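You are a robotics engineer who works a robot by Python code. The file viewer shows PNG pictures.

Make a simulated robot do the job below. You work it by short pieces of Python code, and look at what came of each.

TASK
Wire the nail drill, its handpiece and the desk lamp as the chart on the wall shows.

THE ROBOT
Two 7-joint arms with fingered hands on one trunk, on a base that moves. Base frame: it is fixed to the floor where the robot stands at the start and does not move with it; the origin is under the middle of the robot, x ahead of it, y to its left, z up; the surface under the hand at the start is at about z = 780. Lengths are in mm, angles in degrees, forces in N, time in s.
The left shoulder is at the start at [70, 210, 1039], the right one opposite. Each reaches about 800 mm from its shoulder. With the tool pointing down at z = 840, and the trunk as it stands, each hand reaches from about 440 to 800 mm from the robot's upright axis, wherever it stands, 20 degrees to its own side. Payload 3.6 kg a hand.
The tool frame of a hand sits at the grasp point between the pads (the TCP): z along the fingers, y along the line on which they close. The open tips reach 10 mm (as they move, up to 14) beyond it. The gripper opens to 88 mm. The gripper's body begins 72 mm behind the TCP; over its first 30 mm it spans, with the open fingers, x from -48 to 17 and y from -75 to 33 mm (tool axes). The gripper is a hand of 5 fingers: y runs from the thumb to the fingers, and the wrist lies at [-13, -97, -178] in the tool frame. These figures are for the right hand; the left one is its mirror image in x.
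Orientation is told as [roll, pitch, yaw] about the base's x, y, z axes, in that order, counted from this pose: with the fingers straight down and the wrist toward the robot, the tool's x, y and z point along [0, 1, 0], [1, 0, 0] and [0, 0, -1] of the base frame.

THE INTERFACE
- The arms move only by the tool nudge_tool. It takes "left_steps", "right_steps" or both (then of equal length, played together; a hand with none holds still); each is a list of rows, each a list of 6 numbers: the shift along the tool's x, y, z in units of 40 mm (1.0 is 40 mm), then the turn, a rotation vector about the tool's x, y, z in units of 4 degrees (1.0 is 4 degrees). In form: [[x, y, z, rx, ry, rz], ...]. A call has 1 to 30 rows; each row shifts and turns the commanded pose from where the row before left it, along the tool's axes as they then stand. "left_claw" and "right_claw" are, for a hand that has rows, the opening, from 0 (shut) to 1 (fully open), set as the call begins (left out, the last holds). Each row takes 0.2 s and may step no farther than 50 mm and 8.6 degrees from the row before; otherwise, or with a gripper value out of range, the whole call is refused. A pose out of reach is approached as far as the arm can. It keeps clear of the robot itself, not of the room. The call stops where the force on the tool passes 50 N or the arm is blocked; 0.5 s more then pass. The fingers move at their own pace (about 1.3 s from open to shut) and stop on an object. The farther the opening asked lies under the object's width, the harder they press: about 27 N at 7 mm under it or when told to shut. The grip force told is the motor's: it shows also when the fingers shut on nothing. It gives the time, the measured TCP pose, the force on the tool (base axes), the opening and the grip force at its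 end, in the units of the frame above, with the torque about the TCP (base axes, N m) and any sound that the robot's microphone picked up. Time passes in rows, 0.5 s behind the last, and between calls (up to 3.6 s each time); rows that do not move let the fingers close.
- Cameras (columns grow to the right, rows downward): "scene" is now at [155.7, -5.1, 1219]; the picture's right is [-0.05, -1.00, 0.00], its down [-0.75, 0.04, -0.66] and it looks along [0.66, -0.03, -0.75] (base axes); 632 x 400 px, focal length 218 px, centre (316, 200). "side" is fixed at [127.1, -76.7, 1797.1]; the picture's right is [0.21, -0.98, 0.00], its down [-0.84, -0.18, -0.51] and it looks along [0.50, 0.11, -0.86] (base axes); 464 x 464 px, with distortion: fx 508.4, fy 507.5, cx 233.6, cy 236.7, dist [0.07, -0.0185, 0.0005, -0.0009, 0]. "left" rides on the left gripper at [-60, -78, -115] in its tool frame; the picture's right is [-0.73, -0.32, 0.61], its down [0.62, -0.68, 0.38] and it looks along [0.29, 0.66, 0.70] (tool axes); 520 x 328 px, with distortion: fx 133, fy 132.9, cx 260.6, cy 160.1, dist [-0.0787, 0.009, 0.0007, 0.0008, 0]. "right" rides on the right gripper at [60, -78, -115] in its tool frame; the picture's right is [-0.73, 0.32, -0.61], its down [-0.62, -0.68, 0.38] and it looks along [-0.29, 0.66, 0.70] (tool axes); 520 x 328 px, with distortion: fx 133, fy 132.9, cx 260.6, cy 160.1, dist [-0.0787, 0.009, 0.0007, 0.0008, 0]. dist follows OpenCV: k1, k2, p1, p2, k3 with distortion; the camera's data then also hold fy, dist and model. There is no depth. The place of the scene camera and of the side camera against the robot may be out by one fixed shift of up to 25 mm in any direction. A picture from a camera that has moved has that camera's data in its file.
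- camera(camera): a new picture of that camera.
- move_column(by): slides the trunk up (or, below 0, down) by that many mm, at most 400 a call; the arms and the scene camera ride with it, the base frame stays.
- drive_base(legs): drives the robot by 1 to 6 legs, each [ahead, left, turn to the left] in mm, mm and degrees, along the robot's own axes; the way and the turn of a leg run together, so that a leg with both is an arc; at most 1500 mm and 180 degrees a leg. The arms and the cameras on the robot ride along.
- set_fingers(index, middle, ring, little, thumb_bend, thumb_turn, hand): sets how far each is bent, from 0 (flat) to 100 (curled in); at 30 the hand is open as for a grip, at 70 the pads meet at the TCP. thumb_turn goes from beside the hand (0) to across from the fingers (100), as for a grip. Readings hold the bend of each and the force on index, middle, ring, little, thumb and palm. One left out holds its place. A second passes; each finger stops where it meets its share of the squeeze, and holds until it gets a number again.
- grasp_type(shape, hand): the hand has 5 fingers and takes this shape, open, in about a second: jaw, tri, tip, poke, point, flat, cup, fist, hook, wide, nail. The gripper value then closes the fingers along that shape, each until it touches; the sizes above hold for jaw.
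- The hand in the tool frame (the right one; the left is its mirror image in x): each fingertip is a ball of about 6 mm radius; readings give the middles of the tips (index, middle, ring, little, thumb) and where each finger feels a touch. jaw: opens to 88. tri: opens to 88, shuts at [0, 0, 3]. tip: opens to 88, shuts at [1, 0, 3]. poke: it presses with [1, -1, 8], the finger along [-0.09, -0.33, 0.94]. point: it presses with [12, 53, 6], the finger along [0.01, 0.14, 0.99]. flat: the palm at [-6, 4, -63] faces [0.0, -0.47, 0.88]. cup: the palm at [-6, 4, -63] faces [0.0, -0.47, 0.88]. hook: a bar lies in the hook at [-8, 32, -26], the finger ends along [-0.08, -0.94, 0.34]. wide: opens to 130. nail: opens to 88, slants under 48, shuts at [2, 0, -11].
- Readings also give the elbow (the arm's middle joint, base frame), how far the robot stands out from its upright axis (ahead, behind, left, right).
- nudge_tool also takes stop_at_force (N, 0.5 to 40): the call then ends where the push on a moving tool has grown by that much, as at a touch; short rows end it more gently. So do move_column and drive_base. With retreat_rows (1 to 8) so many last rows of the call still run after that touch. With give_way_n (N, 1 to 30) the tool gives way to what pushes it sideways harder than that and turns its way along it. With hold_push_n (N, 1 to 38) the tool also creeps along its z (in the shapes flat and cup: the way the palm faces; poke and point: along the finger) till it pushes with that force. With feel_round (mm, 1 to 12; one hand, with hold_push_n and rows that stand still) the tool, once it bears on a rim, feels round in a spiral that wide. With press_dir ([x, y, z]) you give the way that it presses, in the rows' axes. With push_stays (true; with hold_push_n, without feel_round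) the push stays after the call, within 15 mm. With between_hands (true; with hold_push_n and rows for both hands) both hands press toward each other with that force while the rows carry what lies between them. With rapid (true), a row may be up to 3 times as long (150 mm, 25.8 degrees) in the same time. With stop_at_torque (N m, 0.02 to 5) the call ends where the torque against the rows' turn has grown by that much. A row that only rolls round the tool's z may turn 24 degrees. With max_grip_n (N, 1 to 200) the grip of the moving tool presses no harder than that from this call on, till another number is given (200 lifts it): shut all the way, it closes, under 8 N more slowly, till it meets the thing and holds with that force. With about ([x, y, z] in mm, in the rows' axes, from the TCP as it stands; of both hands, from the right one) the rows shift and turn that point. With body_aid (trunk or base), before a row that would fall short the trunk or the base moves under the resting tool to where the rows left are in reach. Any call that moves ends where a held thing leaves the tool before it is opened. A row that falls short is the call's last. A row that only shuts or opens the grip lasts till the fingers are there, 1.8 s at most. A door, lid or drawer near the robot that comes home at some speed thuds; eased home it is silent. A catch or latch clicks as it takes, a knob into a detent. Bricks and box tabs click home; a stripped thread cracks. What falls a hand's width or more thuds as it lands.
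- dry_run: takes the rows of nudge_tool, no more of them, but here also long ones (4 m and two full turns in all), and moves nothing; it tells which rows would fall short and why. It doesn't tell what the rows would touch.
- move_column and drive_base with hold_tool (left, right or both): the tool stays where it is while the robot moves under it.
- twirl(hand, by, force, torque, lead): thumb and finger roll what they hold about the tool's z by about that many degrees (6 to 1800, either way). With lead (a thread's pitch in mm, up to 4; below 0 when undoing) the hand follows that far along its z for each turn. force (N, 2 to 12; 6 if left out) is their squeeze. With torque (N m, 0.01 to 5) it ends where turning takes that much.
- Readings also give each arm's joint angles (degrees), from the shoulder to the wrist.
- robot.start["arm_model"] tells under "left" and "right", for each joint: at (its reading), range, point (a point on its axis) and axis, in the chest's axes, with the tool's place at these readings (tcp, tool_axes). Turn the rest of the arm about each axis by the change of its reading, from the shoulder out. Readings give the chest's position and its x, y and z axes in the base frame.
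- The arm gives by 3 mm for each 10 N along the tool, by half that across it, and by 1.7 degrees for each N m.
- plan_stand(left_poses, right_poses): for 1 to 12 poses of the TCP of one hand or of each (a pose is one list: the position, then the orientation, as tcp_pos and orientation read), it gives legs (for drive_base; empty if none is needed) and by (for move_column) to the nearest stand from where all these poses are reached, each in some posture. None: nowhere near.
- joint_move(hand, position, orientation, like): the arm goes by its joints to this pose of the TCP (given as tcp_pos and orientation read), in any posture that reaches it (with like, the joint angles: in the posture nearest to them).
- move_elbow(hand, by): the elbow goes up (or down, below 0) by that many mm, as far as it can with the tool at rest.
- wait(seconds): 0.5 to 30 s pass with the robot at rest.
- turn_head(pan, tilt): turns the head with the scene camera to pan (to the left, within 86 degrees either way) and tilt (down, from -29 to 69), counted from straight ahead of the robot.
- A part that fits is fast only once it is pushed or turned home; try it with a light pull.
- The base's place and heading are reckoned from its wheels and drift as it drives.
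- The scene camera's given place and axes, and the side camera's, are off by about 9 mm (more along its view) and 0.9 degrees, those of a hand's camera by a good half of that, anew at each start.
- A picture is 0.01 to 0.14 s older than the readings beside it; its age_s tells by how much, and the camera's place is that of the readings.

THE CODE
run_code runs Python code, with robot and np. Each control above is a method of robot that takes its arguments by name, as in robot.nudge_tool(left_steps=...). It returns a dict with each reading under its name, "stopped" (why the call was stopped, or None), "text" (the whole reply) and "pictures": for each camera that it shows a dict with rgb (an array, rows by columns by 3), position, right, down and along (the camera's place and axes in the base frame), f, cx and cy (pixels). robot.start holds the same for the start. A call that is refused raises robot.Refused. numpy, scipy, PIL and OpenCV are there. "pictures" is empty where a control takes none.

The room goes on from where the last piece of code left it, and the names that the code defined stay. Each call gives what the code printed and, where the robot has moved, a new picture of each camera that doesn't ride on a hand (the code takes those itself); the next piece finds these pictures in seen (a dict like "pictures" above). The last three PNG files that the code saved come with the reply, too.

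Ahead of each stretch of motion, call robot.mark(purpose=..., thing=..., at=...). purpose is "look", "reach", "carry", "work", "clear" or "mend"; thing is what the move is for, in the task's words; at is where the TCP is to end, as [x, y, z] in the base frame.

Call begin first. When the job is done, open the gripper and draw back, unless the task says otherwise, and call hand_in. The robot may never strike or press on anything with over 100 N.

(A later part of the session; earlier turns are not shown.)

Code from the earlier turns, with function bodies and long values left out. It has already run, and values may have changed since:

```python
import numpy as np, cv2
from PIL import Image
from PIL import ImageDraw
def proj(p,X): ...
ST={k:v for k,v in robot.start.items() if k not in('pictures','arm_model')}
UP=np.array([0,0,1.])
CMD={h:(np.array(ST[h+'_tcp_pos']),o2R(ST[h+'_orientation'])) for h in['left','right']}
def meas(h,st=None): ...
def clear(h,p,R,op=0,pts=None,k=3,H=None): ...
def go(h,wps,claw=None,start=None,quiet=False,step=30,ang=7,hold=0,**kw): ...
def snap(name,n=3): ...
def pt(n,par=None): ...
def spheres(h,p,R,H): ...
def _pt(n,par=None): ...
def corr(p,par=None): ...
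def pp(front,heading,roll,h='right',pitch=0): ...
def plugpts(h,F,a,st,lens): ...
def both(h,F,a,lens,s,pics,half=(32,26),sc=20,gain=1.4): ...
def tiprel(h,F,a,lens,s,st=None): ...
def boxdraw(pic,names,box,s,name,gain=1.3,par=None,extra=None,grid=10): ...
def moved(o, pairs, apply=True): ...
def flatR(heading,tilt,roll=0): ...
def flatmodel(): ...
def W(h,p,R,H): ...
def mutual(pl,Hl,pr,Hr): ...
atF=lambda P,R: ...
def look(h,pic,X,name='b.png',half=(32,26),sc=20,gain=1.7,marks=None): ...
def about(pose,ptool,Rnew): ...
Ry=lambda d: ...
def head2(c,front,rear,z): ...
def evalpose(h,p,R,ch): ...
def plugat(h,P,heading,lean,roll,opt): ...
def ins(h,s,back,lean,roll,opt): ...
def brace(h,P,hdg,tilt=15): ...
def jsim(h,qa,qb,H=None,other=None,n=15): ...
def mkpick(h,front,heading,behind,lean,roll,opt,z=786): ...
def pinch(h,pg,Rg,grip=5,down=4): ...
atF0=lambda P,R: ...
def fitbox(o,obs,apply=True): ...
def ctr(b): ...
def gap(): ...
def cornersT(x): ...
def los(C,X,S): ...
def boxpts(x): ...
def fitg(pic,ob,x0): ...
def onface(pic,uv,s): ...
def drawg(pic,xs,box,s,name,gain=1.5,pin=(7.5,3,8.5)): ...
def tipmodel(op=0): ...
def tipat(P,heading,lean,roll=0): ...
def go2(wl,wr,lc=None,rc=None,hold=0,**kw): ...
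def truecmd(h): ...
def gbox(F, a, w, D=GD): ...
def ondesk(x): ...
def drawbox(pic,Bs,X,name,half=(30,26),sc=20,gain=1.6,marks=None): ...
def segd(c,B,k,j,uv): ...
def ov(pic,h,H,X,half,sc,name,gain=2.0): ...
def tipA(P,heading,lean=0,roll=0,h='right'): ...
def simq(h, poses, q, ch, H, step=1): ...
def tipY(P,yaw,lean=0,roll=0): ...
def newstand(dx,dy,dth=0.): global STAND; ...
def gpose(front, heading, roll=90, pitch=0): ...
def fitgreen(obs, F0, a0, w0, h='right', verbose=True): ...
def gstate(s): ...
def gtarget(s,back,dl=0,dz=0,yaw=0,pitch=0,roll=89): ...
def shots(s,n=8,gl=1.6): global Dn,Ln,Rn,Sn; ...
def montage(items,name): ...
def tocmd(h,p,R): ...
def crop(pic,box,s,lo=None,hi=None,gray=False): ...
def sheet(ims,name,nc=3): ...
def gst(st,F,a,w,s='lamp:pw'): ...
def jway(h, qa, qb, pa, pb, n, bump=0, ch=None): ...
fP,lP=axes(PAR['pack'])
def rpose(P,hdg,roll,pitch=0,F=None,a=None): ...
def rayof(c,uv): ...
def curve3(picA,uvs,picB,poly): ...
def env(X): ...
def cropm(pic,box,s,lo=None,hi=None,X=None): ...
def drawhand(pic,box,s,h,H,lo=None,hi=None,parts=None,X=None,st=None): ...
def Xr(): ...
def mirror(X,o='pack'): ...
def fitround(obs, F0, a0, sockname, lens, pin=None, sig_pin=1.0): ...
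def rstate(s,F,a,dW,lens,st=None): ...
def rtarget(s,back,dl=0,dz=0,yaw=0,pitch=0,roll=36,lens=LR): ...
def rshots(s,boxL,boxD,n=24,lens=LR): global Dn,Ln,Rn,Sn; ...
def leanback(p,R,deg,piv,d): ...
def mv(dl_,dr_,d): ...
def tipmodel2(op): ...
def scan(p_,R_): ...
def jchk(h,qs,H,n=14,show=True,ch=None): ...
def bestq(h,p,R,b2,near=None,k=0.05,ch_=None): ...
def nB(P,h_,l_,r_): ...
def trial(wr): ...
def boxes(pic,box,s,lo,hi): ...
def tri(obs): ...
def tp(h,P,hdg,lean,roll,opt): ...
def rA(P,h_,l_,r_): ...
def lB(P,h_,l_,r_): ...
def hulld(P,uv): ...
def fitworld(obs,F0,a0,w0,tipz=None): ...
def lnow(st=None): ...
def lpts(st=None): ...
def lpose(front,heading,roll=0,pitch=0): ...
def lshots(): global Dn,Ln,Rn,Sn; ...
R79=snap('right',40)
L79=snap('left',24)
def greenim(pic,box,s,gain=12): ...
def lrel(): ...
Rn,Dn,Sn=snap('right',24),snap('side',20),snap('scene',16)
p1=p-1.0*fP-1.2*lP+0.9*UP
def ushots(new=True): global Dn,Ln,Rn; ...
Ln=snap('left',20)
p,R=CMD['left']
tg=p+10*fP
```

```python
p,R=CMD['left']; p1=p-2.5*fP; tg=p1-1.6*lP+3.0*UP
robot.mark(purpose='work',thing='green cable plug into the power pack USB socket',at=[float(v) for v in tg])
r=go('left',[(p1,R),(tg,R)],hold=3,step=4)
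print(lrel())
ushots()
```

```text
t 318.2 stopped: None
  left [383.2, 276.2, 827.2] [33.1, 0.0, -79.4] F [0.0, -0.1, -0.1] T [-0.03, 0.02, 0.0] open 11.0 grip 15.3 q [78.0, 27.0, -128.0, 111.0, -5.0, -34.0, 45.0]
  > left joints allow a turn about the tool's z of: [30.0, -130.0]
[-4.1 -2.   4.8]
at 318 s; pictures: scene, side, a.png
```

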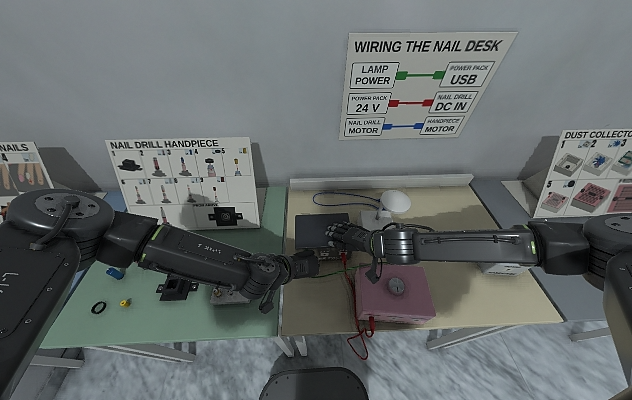

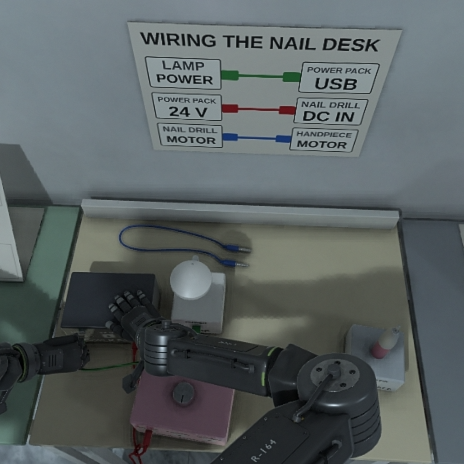

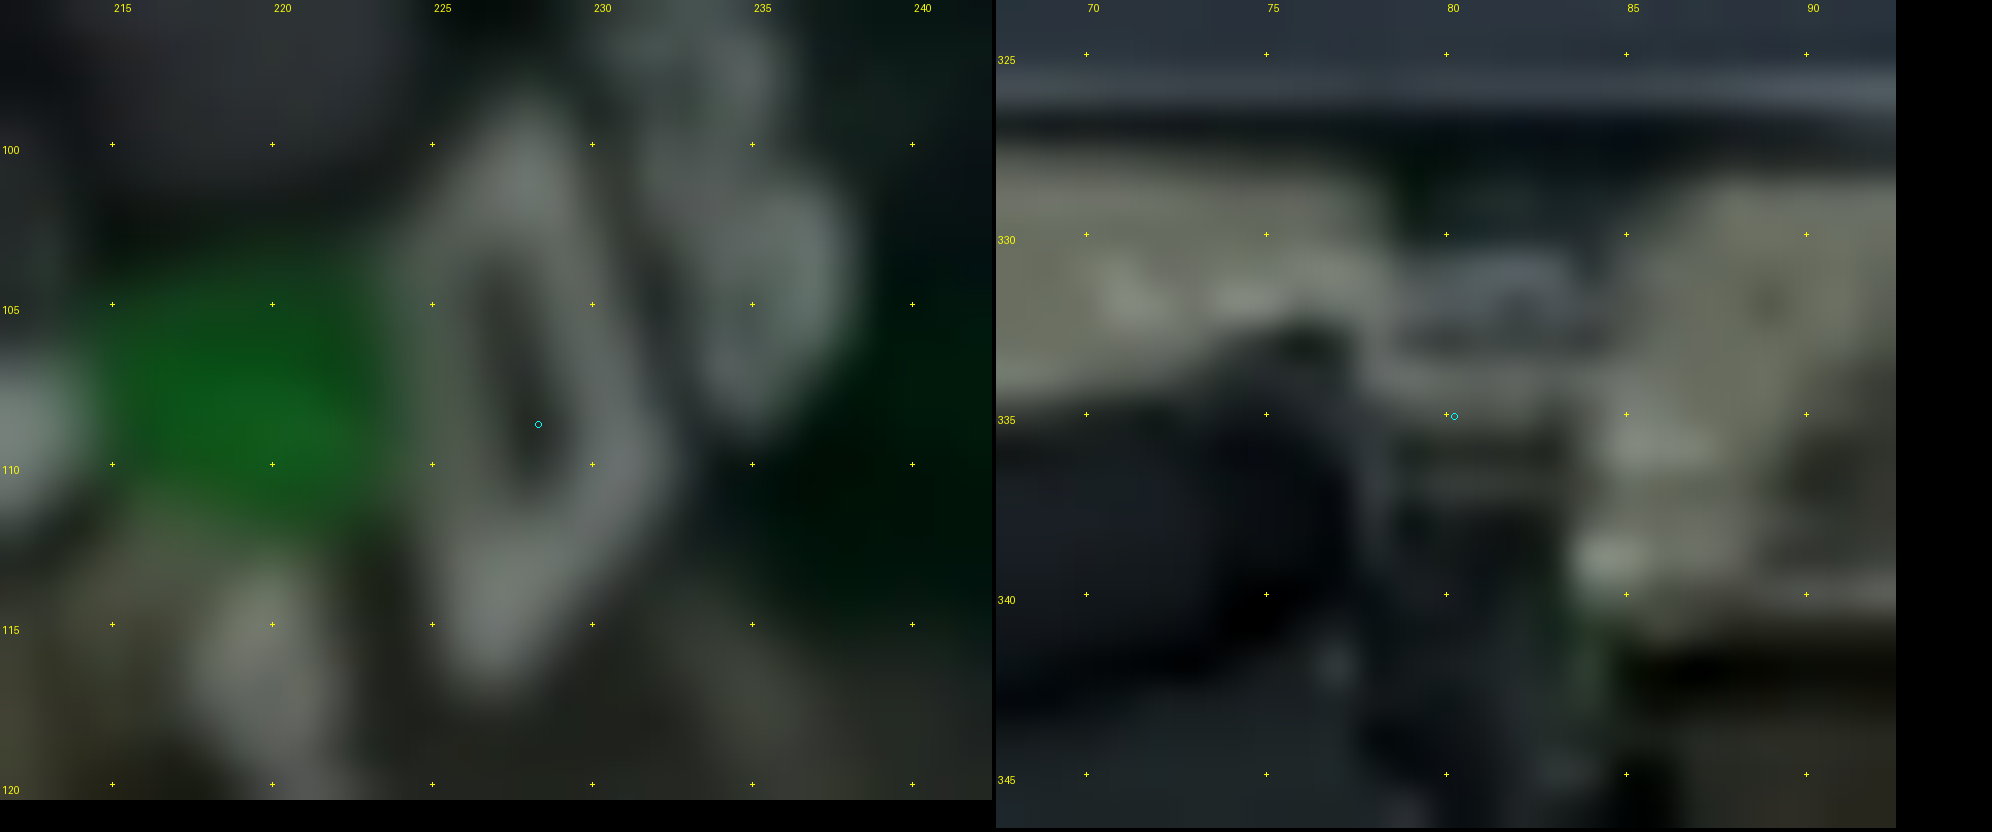

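```python
p,R=CMD['left']; tg=p+13*fP+0.4*lP
robot.mark(purpose='work',thing='green cable plug into the power pack USB socket',at=[float(v) for v in tg])
r=go('left',[(tg,R)],hold=2,step=2.0,stop_at_force=3.5)
print(lrel())
ushots()
```

```text
t 319.8 stopped: stopped in row 4 (left hand): the force on the tool changed by as much as was asked; the commanded pose now lies on the row's line, as far along as the tool got
  left [386.5, 275.8, 827.0] [33.1, -0.1, -79.5] F [-2.3, -0.8, -0.3] T [0.02, 0.02, 0.02] open 11.8 grip 16.4 q [78.0, 27.0, -128.0, 111.0, -4.0, -34.0, 45.0]
  > left joints allow a turn about the tool's z of: [30.0, -130.0]
  > stopped in row 4 (left hand): the force on the tool changed by as much as was asked; the commanded pose now lies on the row's line, as far along as the tool got
[-1.  -3.1  4.6]
at 320 s; pictures: scene, side, a.png
```

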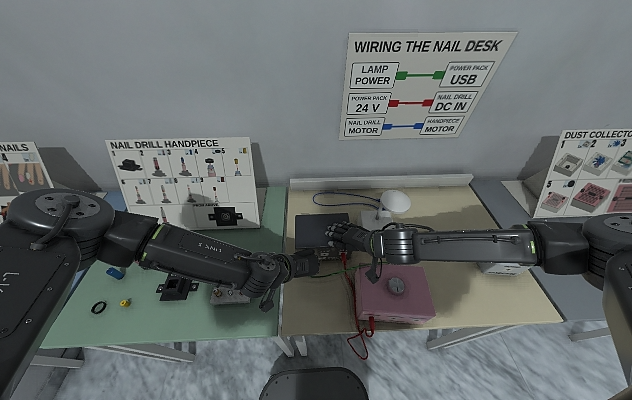

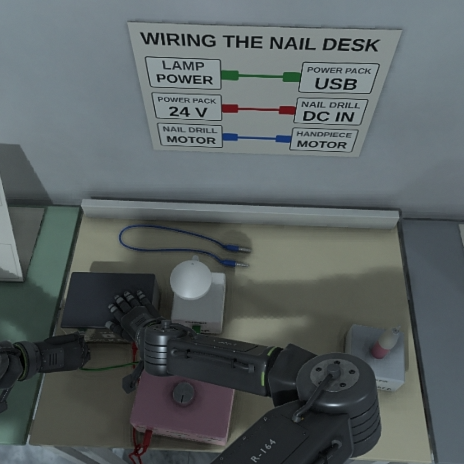

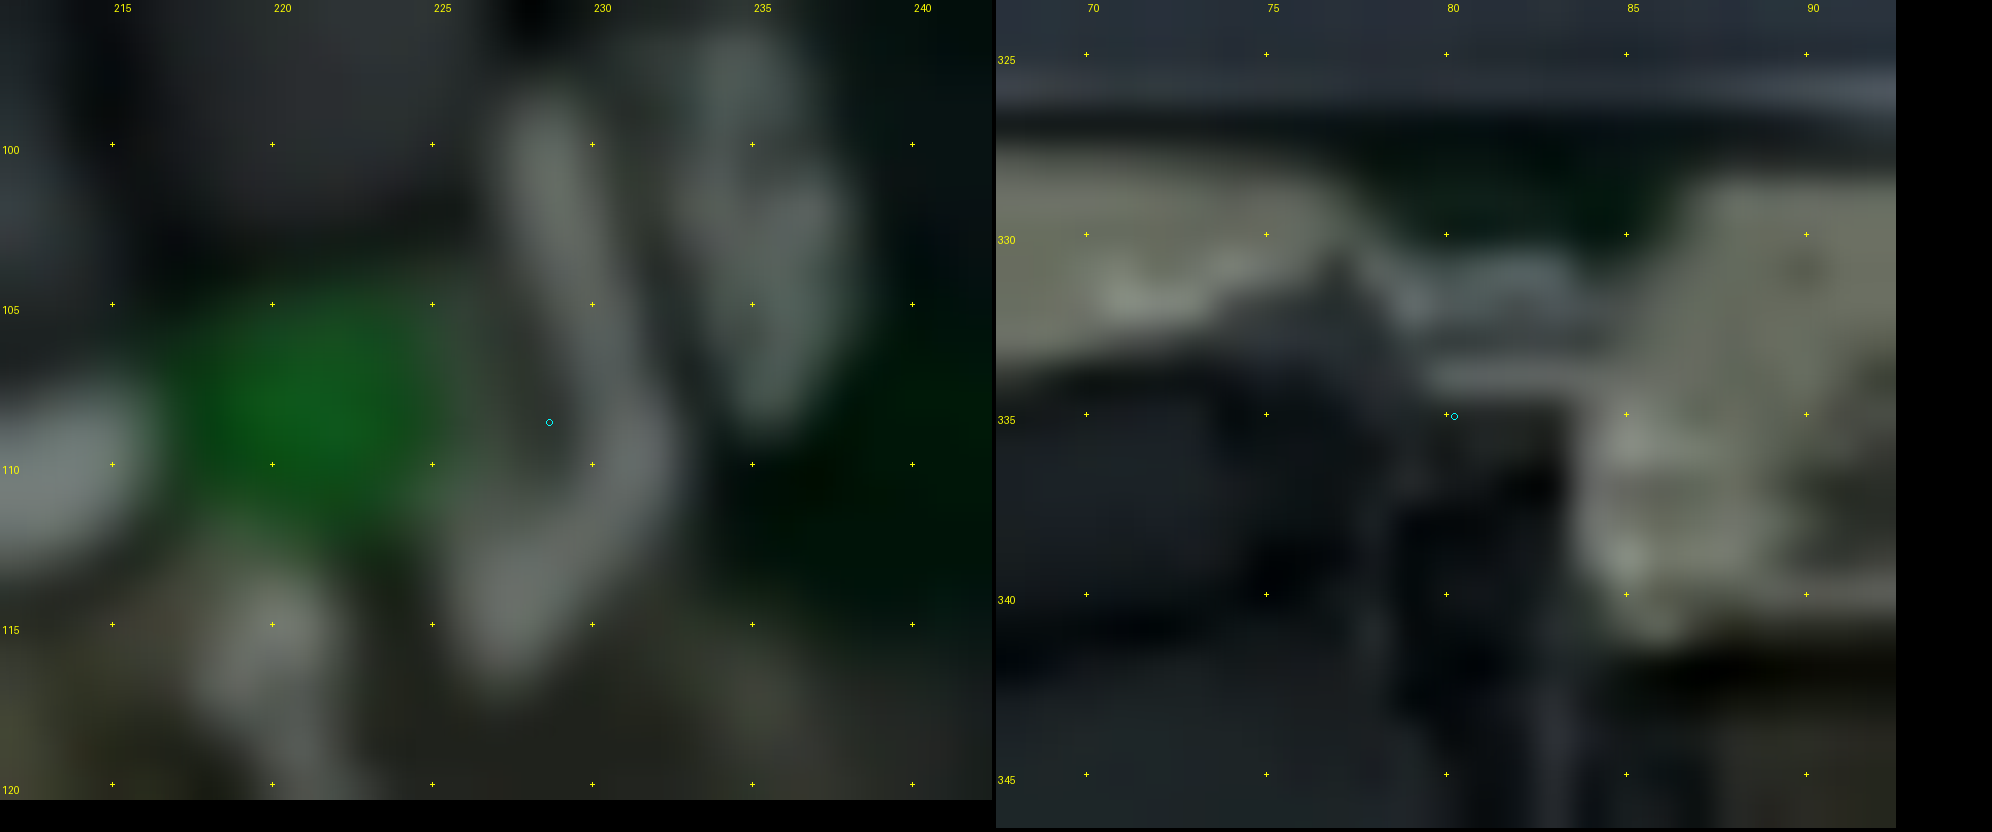

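```python
from scipy.ndimage import map_coordinates
R80,D80=Rn,Dn
def faceim(pic,sh,l0=-16,l1=16,z0=-20,z1=14,s=24,lo=10,hi=120,o='pack:usb'):
    S=pt(o); ll=np.arange(l1,l0,-1/s); zz=np.arange(z1,z0,-1/s); LL,ZZ=np.meshgrid(ll,zz)
    X=S+LL.reshape(-1,1)*lP+ZZ.reshape(-1,1)*UP; uv=proj(corr(pic),X)+sh
    a=np.stack([map_coordinates(pic['rgb'][...,k].astype(float),[uv[:,1],uv[:,0]],order=3) for k in range(3)],1).reshape(len(zz),len(ll),3)
    im=Image.fromarray(np.clip((a-lo)/(hi-lo)*255,0,255).astype(np.uint8)); d=ImageDraw.Draw(im)
    for l in range(-15,16,5):
        for z in range(-20,15,5):
            x,y=(l1-l)*s,(z1-z)*s; d.line([x-4,y,x+4,y],fill='yellow'); d.line([x,y-4,x,y+4],fill='yellow')
            if l==15: d.text((x+5,y),str(z),fill='yellow')
            if z==10: d.text((x+5,y-14),str(l),fill='yellow')
    return im,a,ll,zz
s79=np.array([228.6,106.3])-proj(corr(R79),[pt('pack:usb')])[0]; s80=np.array([227.5,107.6])-proj(corr(R80),[pt('pack:usb')])[0]
i1,a1,ll,zz=faceim(R79,s79,hi=140); i2,a2,_,_=faceim(R80,s80,hi=120)
sheet([i1,i2],'a.png',2)
m=(abs(ll)<4)
for a in (a1,a2): print([int(a[k][m].mean()) for k in range(4*24,26*24,24)])
print([int(round(zz[k])) for k in range(4*24,26*24,24)])
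```

```text
[46, 52, 58, 62, 62, 60, 55, 49, 44, 40, 39, 41, 46, 51, 56, 60, 61, 59, 56, 52, 47, 43]
[34, 39, 42, 43, 41, 38, 34, 30, 27, 27, 27, 29, 30, 31, 32, 31, 31, 31, 30, 28, 26, 24]
[10, 9, 8, 7, 6, 5, 4, 3, 2, 1, 0, -1, -2, -3, -4, -5, -6, -7, -8, -9, -10, -11]
at 320 s; pictures: a.png
```

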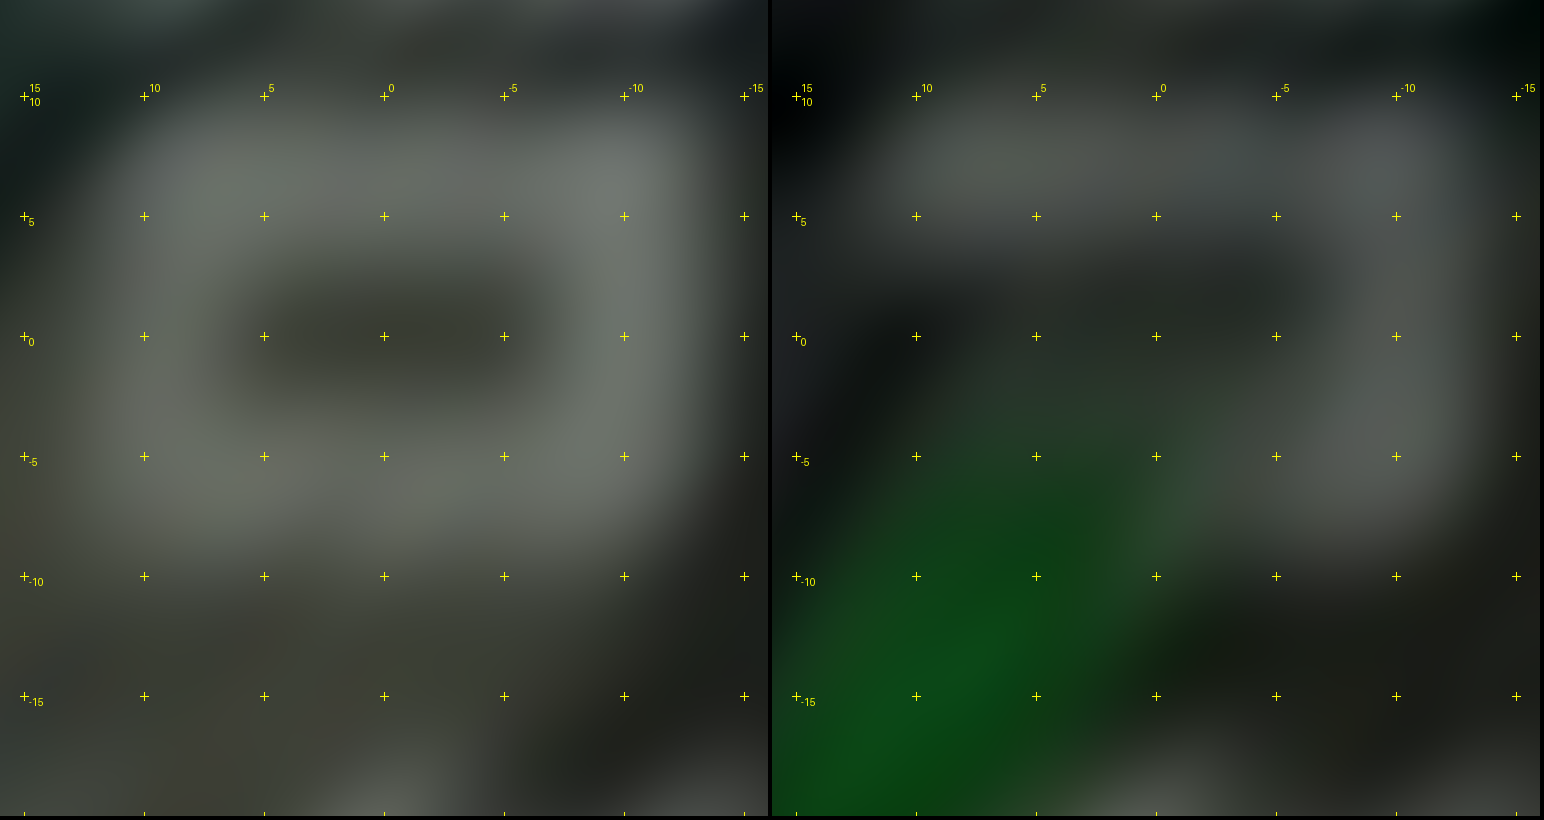

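```python
p,R=CMD['left']; tg=p+8*fP+0.5*lP
robot.mark(purpose='work',thing='green cable plug into the power pack USB socket',at=[float(v) for v in tg])
r=go('left',[(tg,R)],hold=3,step=1.6,stop_at_force=14)
print(lrel(), r.get('heard'))
ushots()
R81=Rn
i2,a2,_,_=faceim(R81,s80,hi=120); sheet([i2],'b.png',1)
```

```text
t 321.8 stopped: None
  left [390.4, 278.0, 826.7] [32.8, 0.0, -79.7] F [-6.9, -3.6, 0.4] T [-0.01, -0.02, 0.0] open 11.4 grip 15.8 q [78.0, 27.0, -128.0, 109.0, -4.0, -32.0, 44.0]
  > left joints allow a turn about the tool's z of: [30.0, -130.0]
[ 3.2 -1.7  4.1] None
at 322 s; pictures: scene, side, a.png, b.png
```

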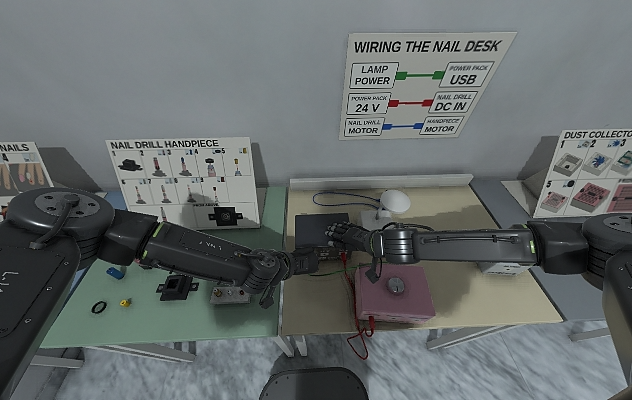

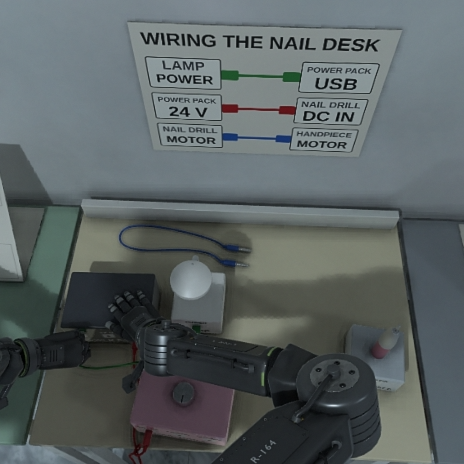

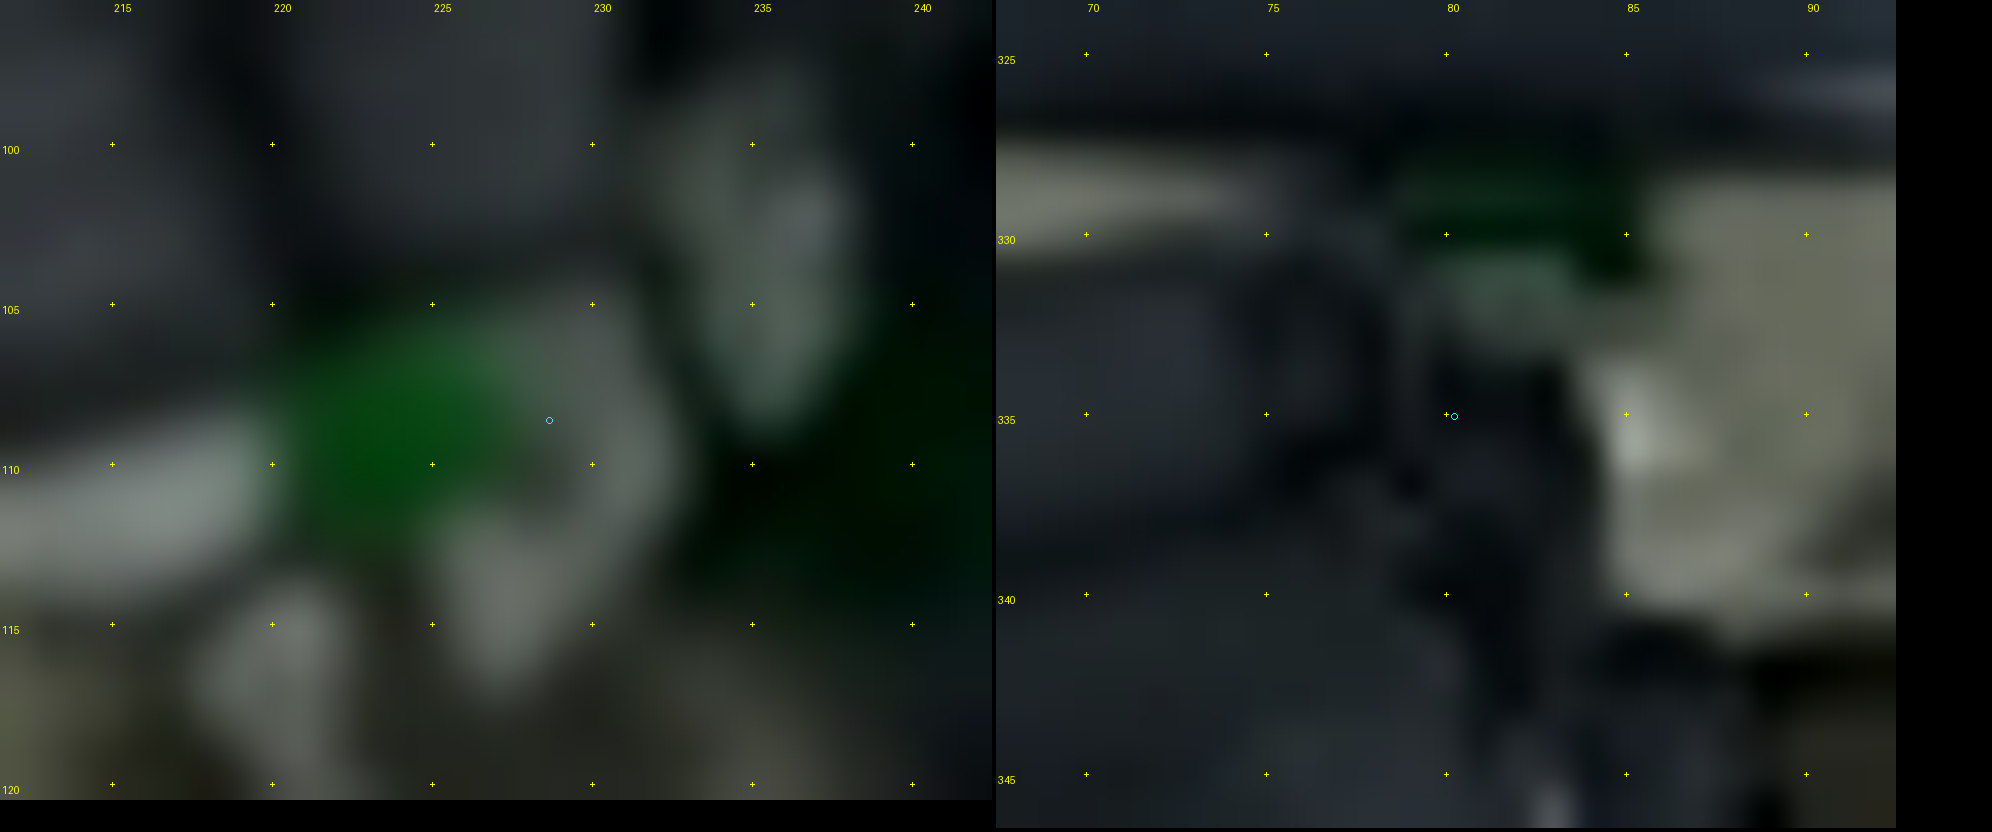

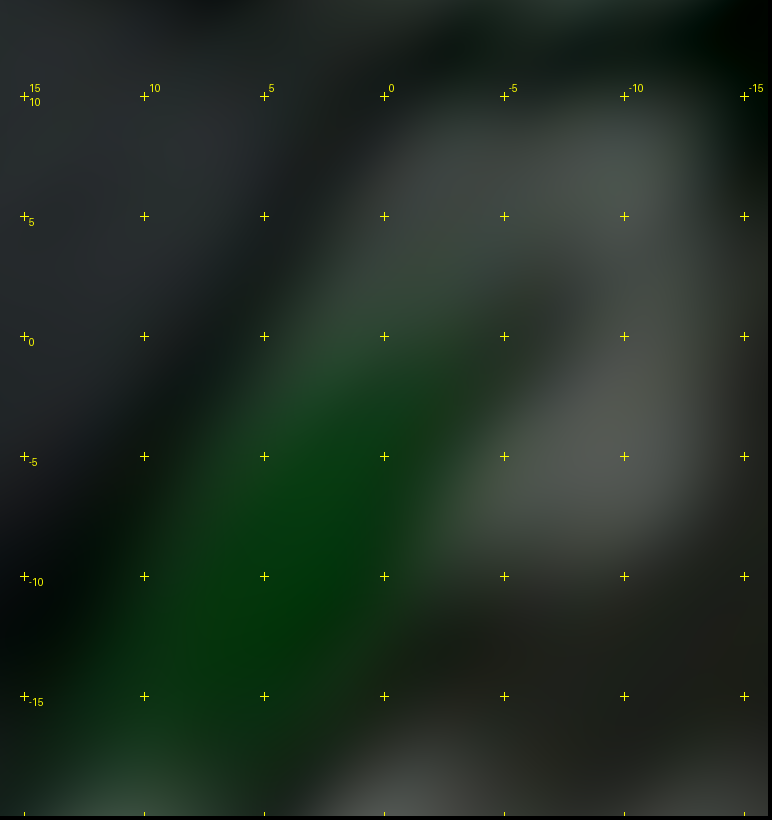

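```python
L81=snap('left',20)
box=(236,166,280,216)
sheet([crop(L79,box,14,10,130),crop(Ln,box,14,10,130),crop(L81,box,14,10,130)],'a.png',3)
sheet([crop(R80,(185,75,250,130),14,10,110),crop(R81,(185,75,250,130),14,10,110)],'b.png',2)
print(ST['left_touch'],ST['left_finger forces'],ST['right_contact_force'],ST['left_fingertips'])
```

```text
[[-2.0, 8.0, 3.3], None, None, None, [-3.3, -7.9, 2.8]] [17.0, 0.0, 0.1, 0.0, 15.6, 0.0] [0.8, 0.4, 16.3] [[-2.4, 11.4, 2.9], [6.8, -2.3, -49.1], [21.0, -3.5, -54.5], [30.5, -5.1, -59.0], [-3.8, -11.9, 2.1]]
at 322 s; pictures: a.png, b.png
```

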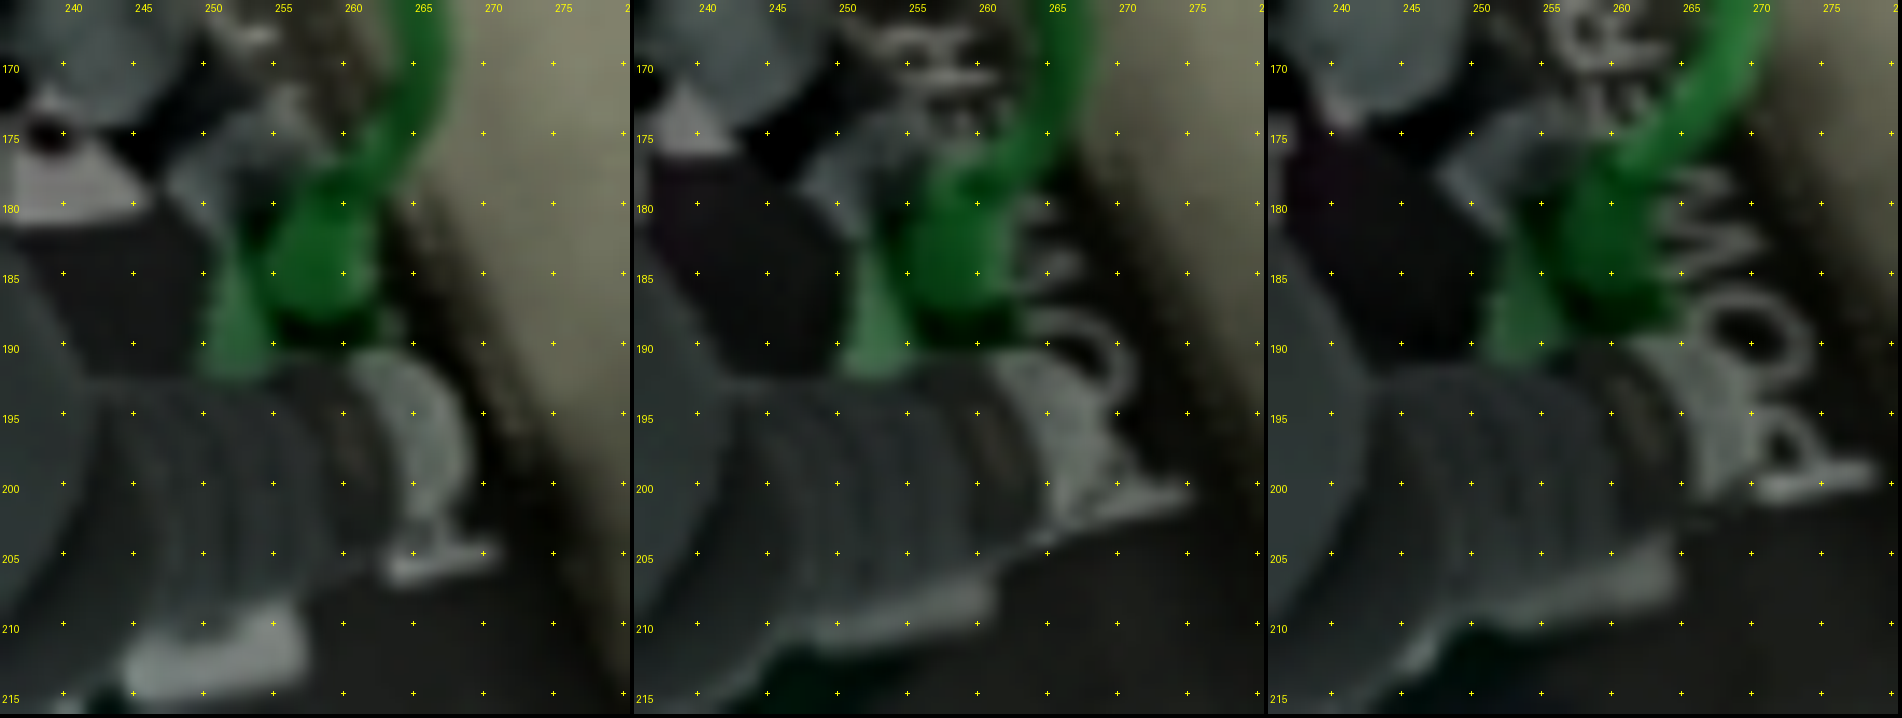

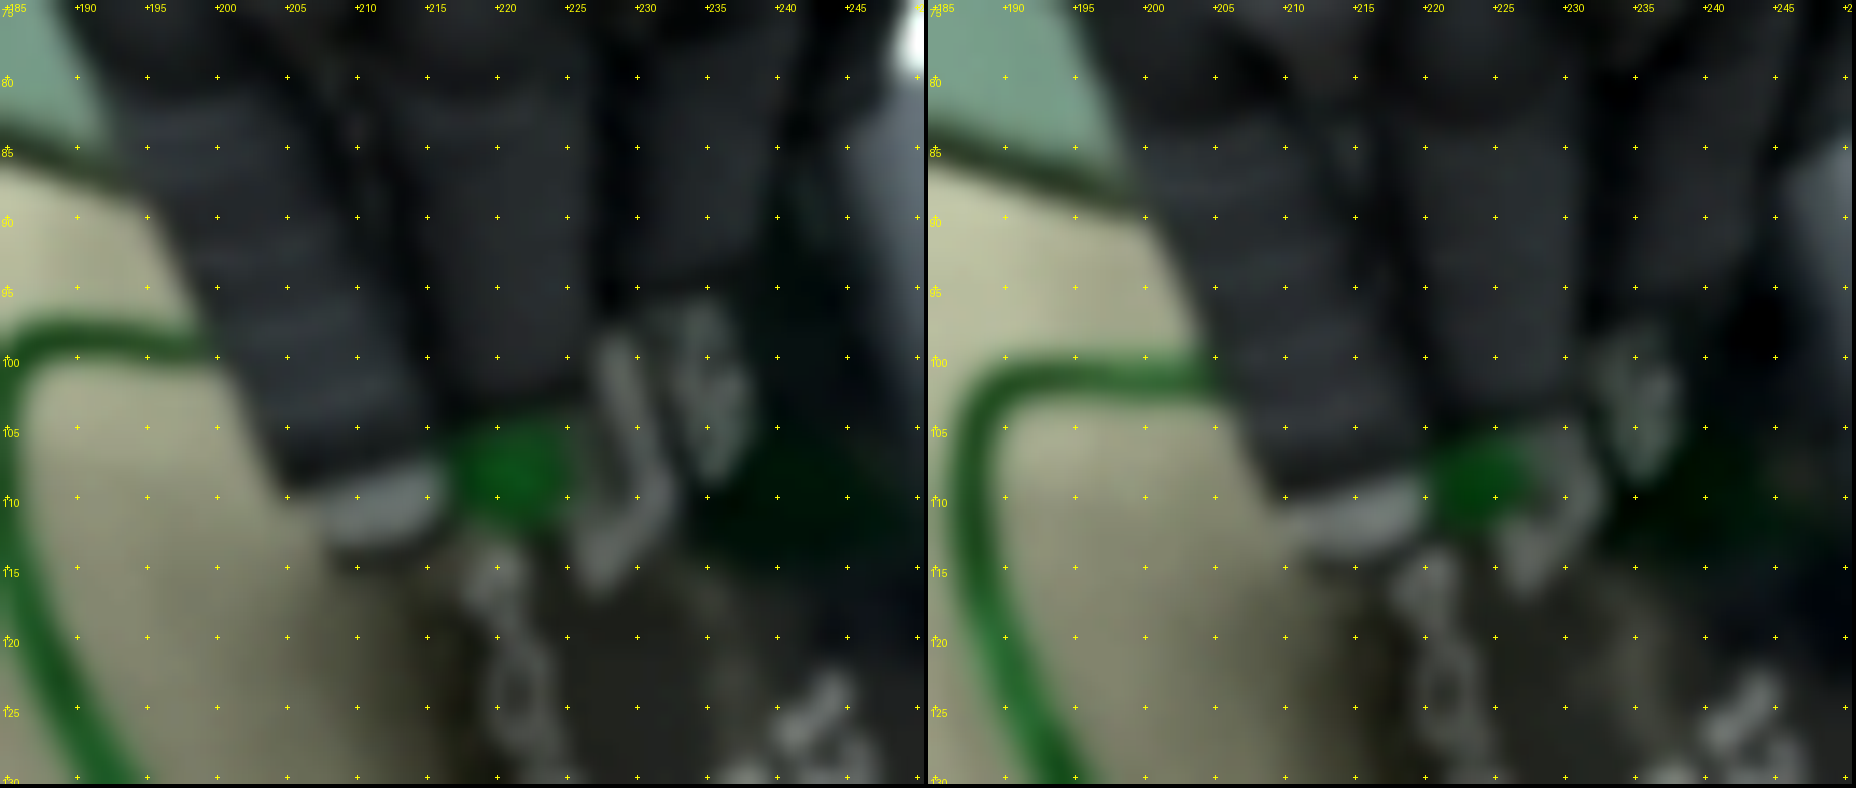

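```python
p,R=CMD['left']; tg=p+10*fP-0.5*lP
robot.mark(purpose='work',thing='green cable plug into the power pack USB socket',at=[float(v) for v in tg])
r=go('left',[(tg,R)],hold=3,step=1.7,stop_at_force=13)
print(lrel(), [l for l in r['text'].split('\n') if 'heard' in l], ST['left_finger forces'],ST['right_contact_force'])
R82=snap('right',24); D82=snap('side',16)
sheet([crop(R82,(195,80,255,130),15,10,110),crop(D82,(55,315,105,360),17,10,130)],'a.png',2)
```

```text
t 324.2 stopped: None
  left [397.5, 278.1, 827.9] [32.5, 0.0, -79.8] F [-15.1, -2.8, -1.8] T [0.05, 0.09, -0.01] open 11.8 grip 16.2 q [79.0, 26.0, -128.0, 108.0, -3.0, -31.0, 44.0]
  > left joints allow a turn about the tool's z of: [30.0, -130.0]
[10.2 -3.   5.2] [] [17.6, 0.0, 0.0, 0.0, 18.8, 0.0] [1.6, 0.9, 17.0]
at 325 s; pictures: scene, side, a.png
```

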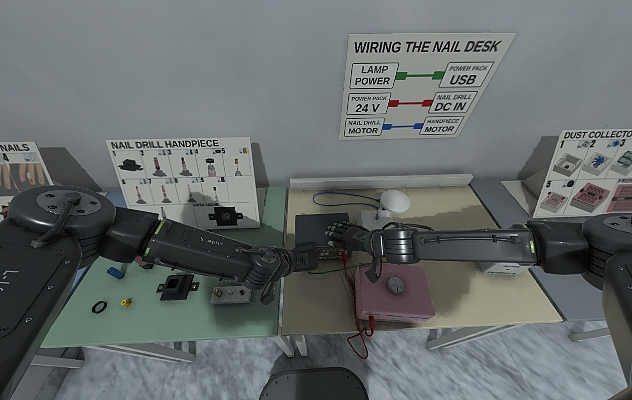

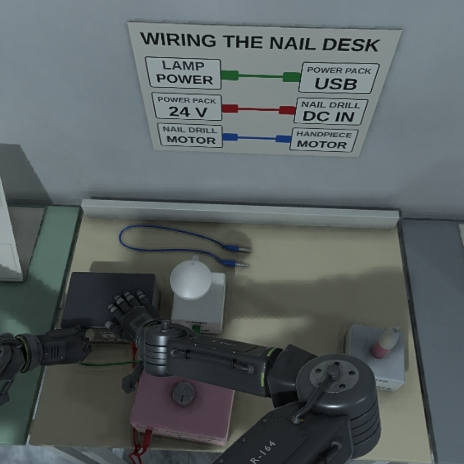

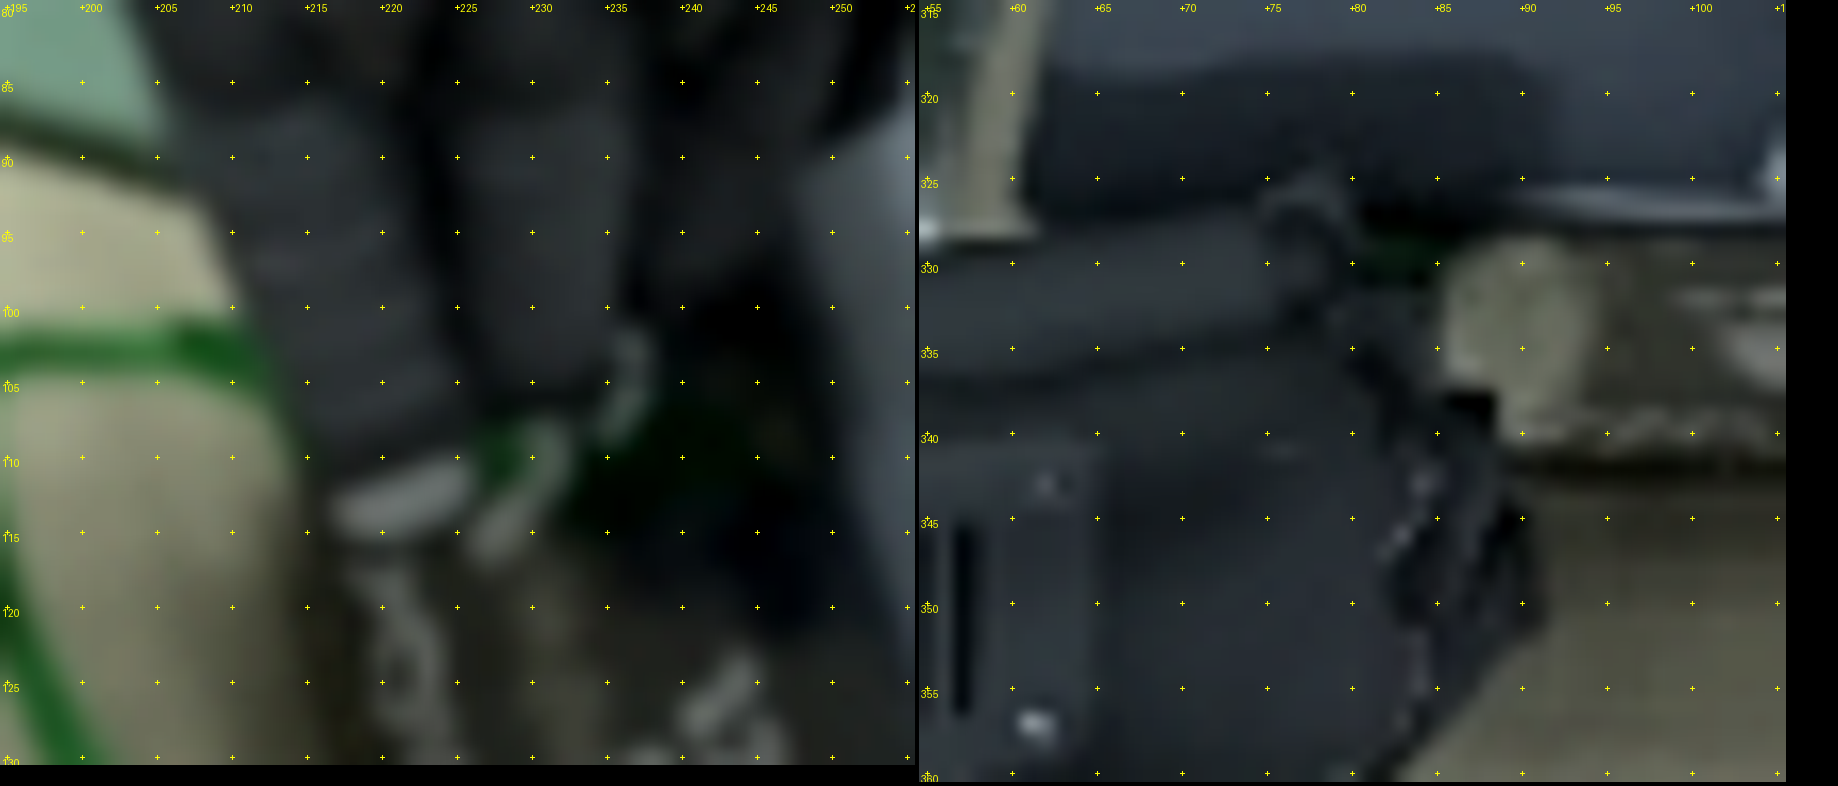

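```python
print([l for l in r['text'].split('\n') if 'snap' in l or 'sound' in l or 'click' in l])
p,R=CMD['left']; tg=p+3.5*fP-0.5*UP
robot.mark(purpose='work',thing='green cable plug into the power pack USB socket',at=[float(v) for v in tg])
r=go('left',[(tg,R)],hold=4,step=1.2,stop_at_force=10)
print(lrel(), [l for l in r['text'].split('\n') if 'heard' in l], ST['left_finger forces'],ST['right_contact_force'])
R83=snap('right',24); D83=snap('side',16)
sheet([crop(R83,(195,80,255,130),15,10,110),crop(D83,(55,315,105,360),17,10,130)],'a.png',2)
```

```text
[]
t 326.2 stopped: None
  left [399.8, 278.8, 827.8] [32.6, 0.1, -79.6] F [-15.2, -2.5, -1.9] T [-0.02, 0.06, 0.05] open 12.1 grip 16.4 q [79.0, 26.0, -128.0, 107.0, -3.0, -30.0, 44.0]
  > left joints allow a turn about the tool's z of: [30.0, -130.0]
[12.6 -2.6  5.1] [] [16.3, 0.1, 0.0, 0.0, 17.1, 0.0] [1.3, 0.4, 16.9]
at 326 s; pictures: scene, side, a.png
```

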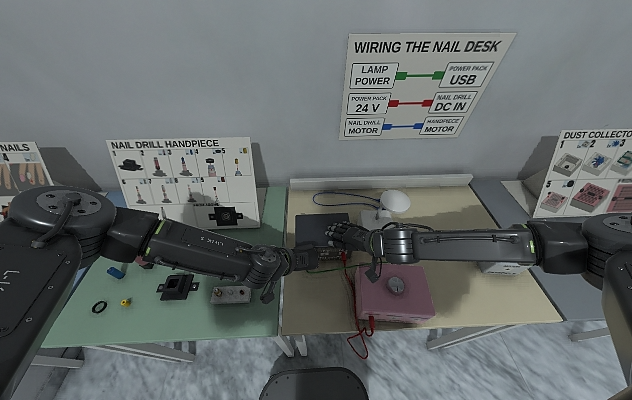

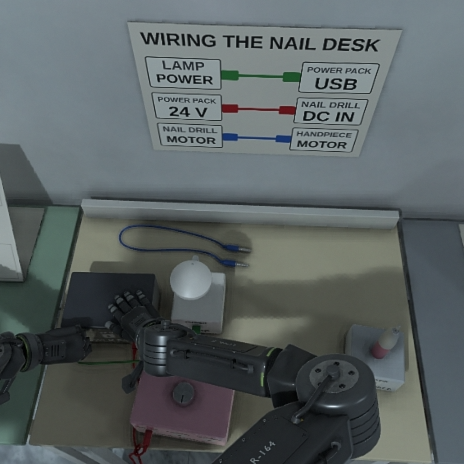

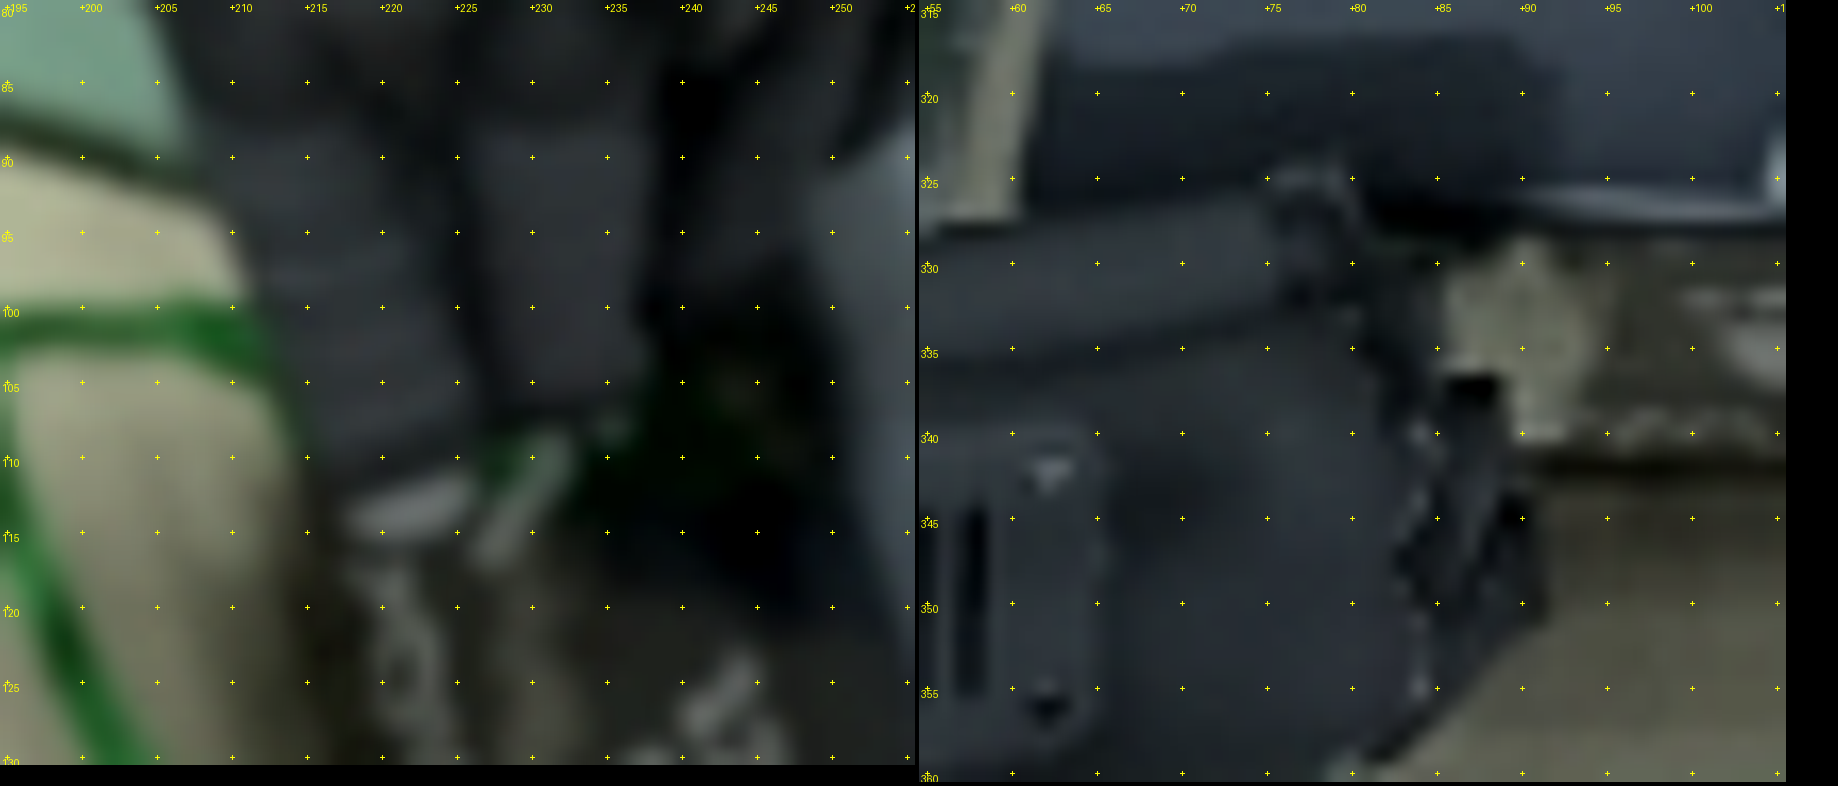

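```python
L83=snap('left',24); S83=snap('scene',16)
box=(232,160,284,216)
sheet([crop(L81,box,16,5,110),crop(L83,box,16,5,110)],'a.png',2)
b=(50,262,170,345)
sheet([crop(D80,b,8,10,150),crop(D83,b,8,10,150)],'b.png',2)
sheet([crop(R81,(170,75,260,135),10,10,110),crop(R82,(170,75,260,135),10,10,110),crop(R83,(170,75,260,135),10,10,110)],'c.png',2)
print(ST['left_touch'],ST['left_fingertips'],ST['left_bend'])
print(clear('left',*meas('left'),H=tipmodel2(0)))
```

```text
[[-2.2, 6.1, 2.2], None, None, None, [-0.5, -10.3, 2.5]] [[-2.3, 9.7, 2.7], [6.8, -2.3, -49.1], [21.0, -3.5, -54.5], [30.5, -5.1, -59.0], [-0.3, -14.3, 2.9]] [68.0, 100.0, 100.0, 100.0, 66.0, 100.0]
[(10, 'pack', 'ring'), (69, 'r2', 'index'), (104, 'drill', 'index')]
at 326 s; pictures: a.png, b.png, c.png
```

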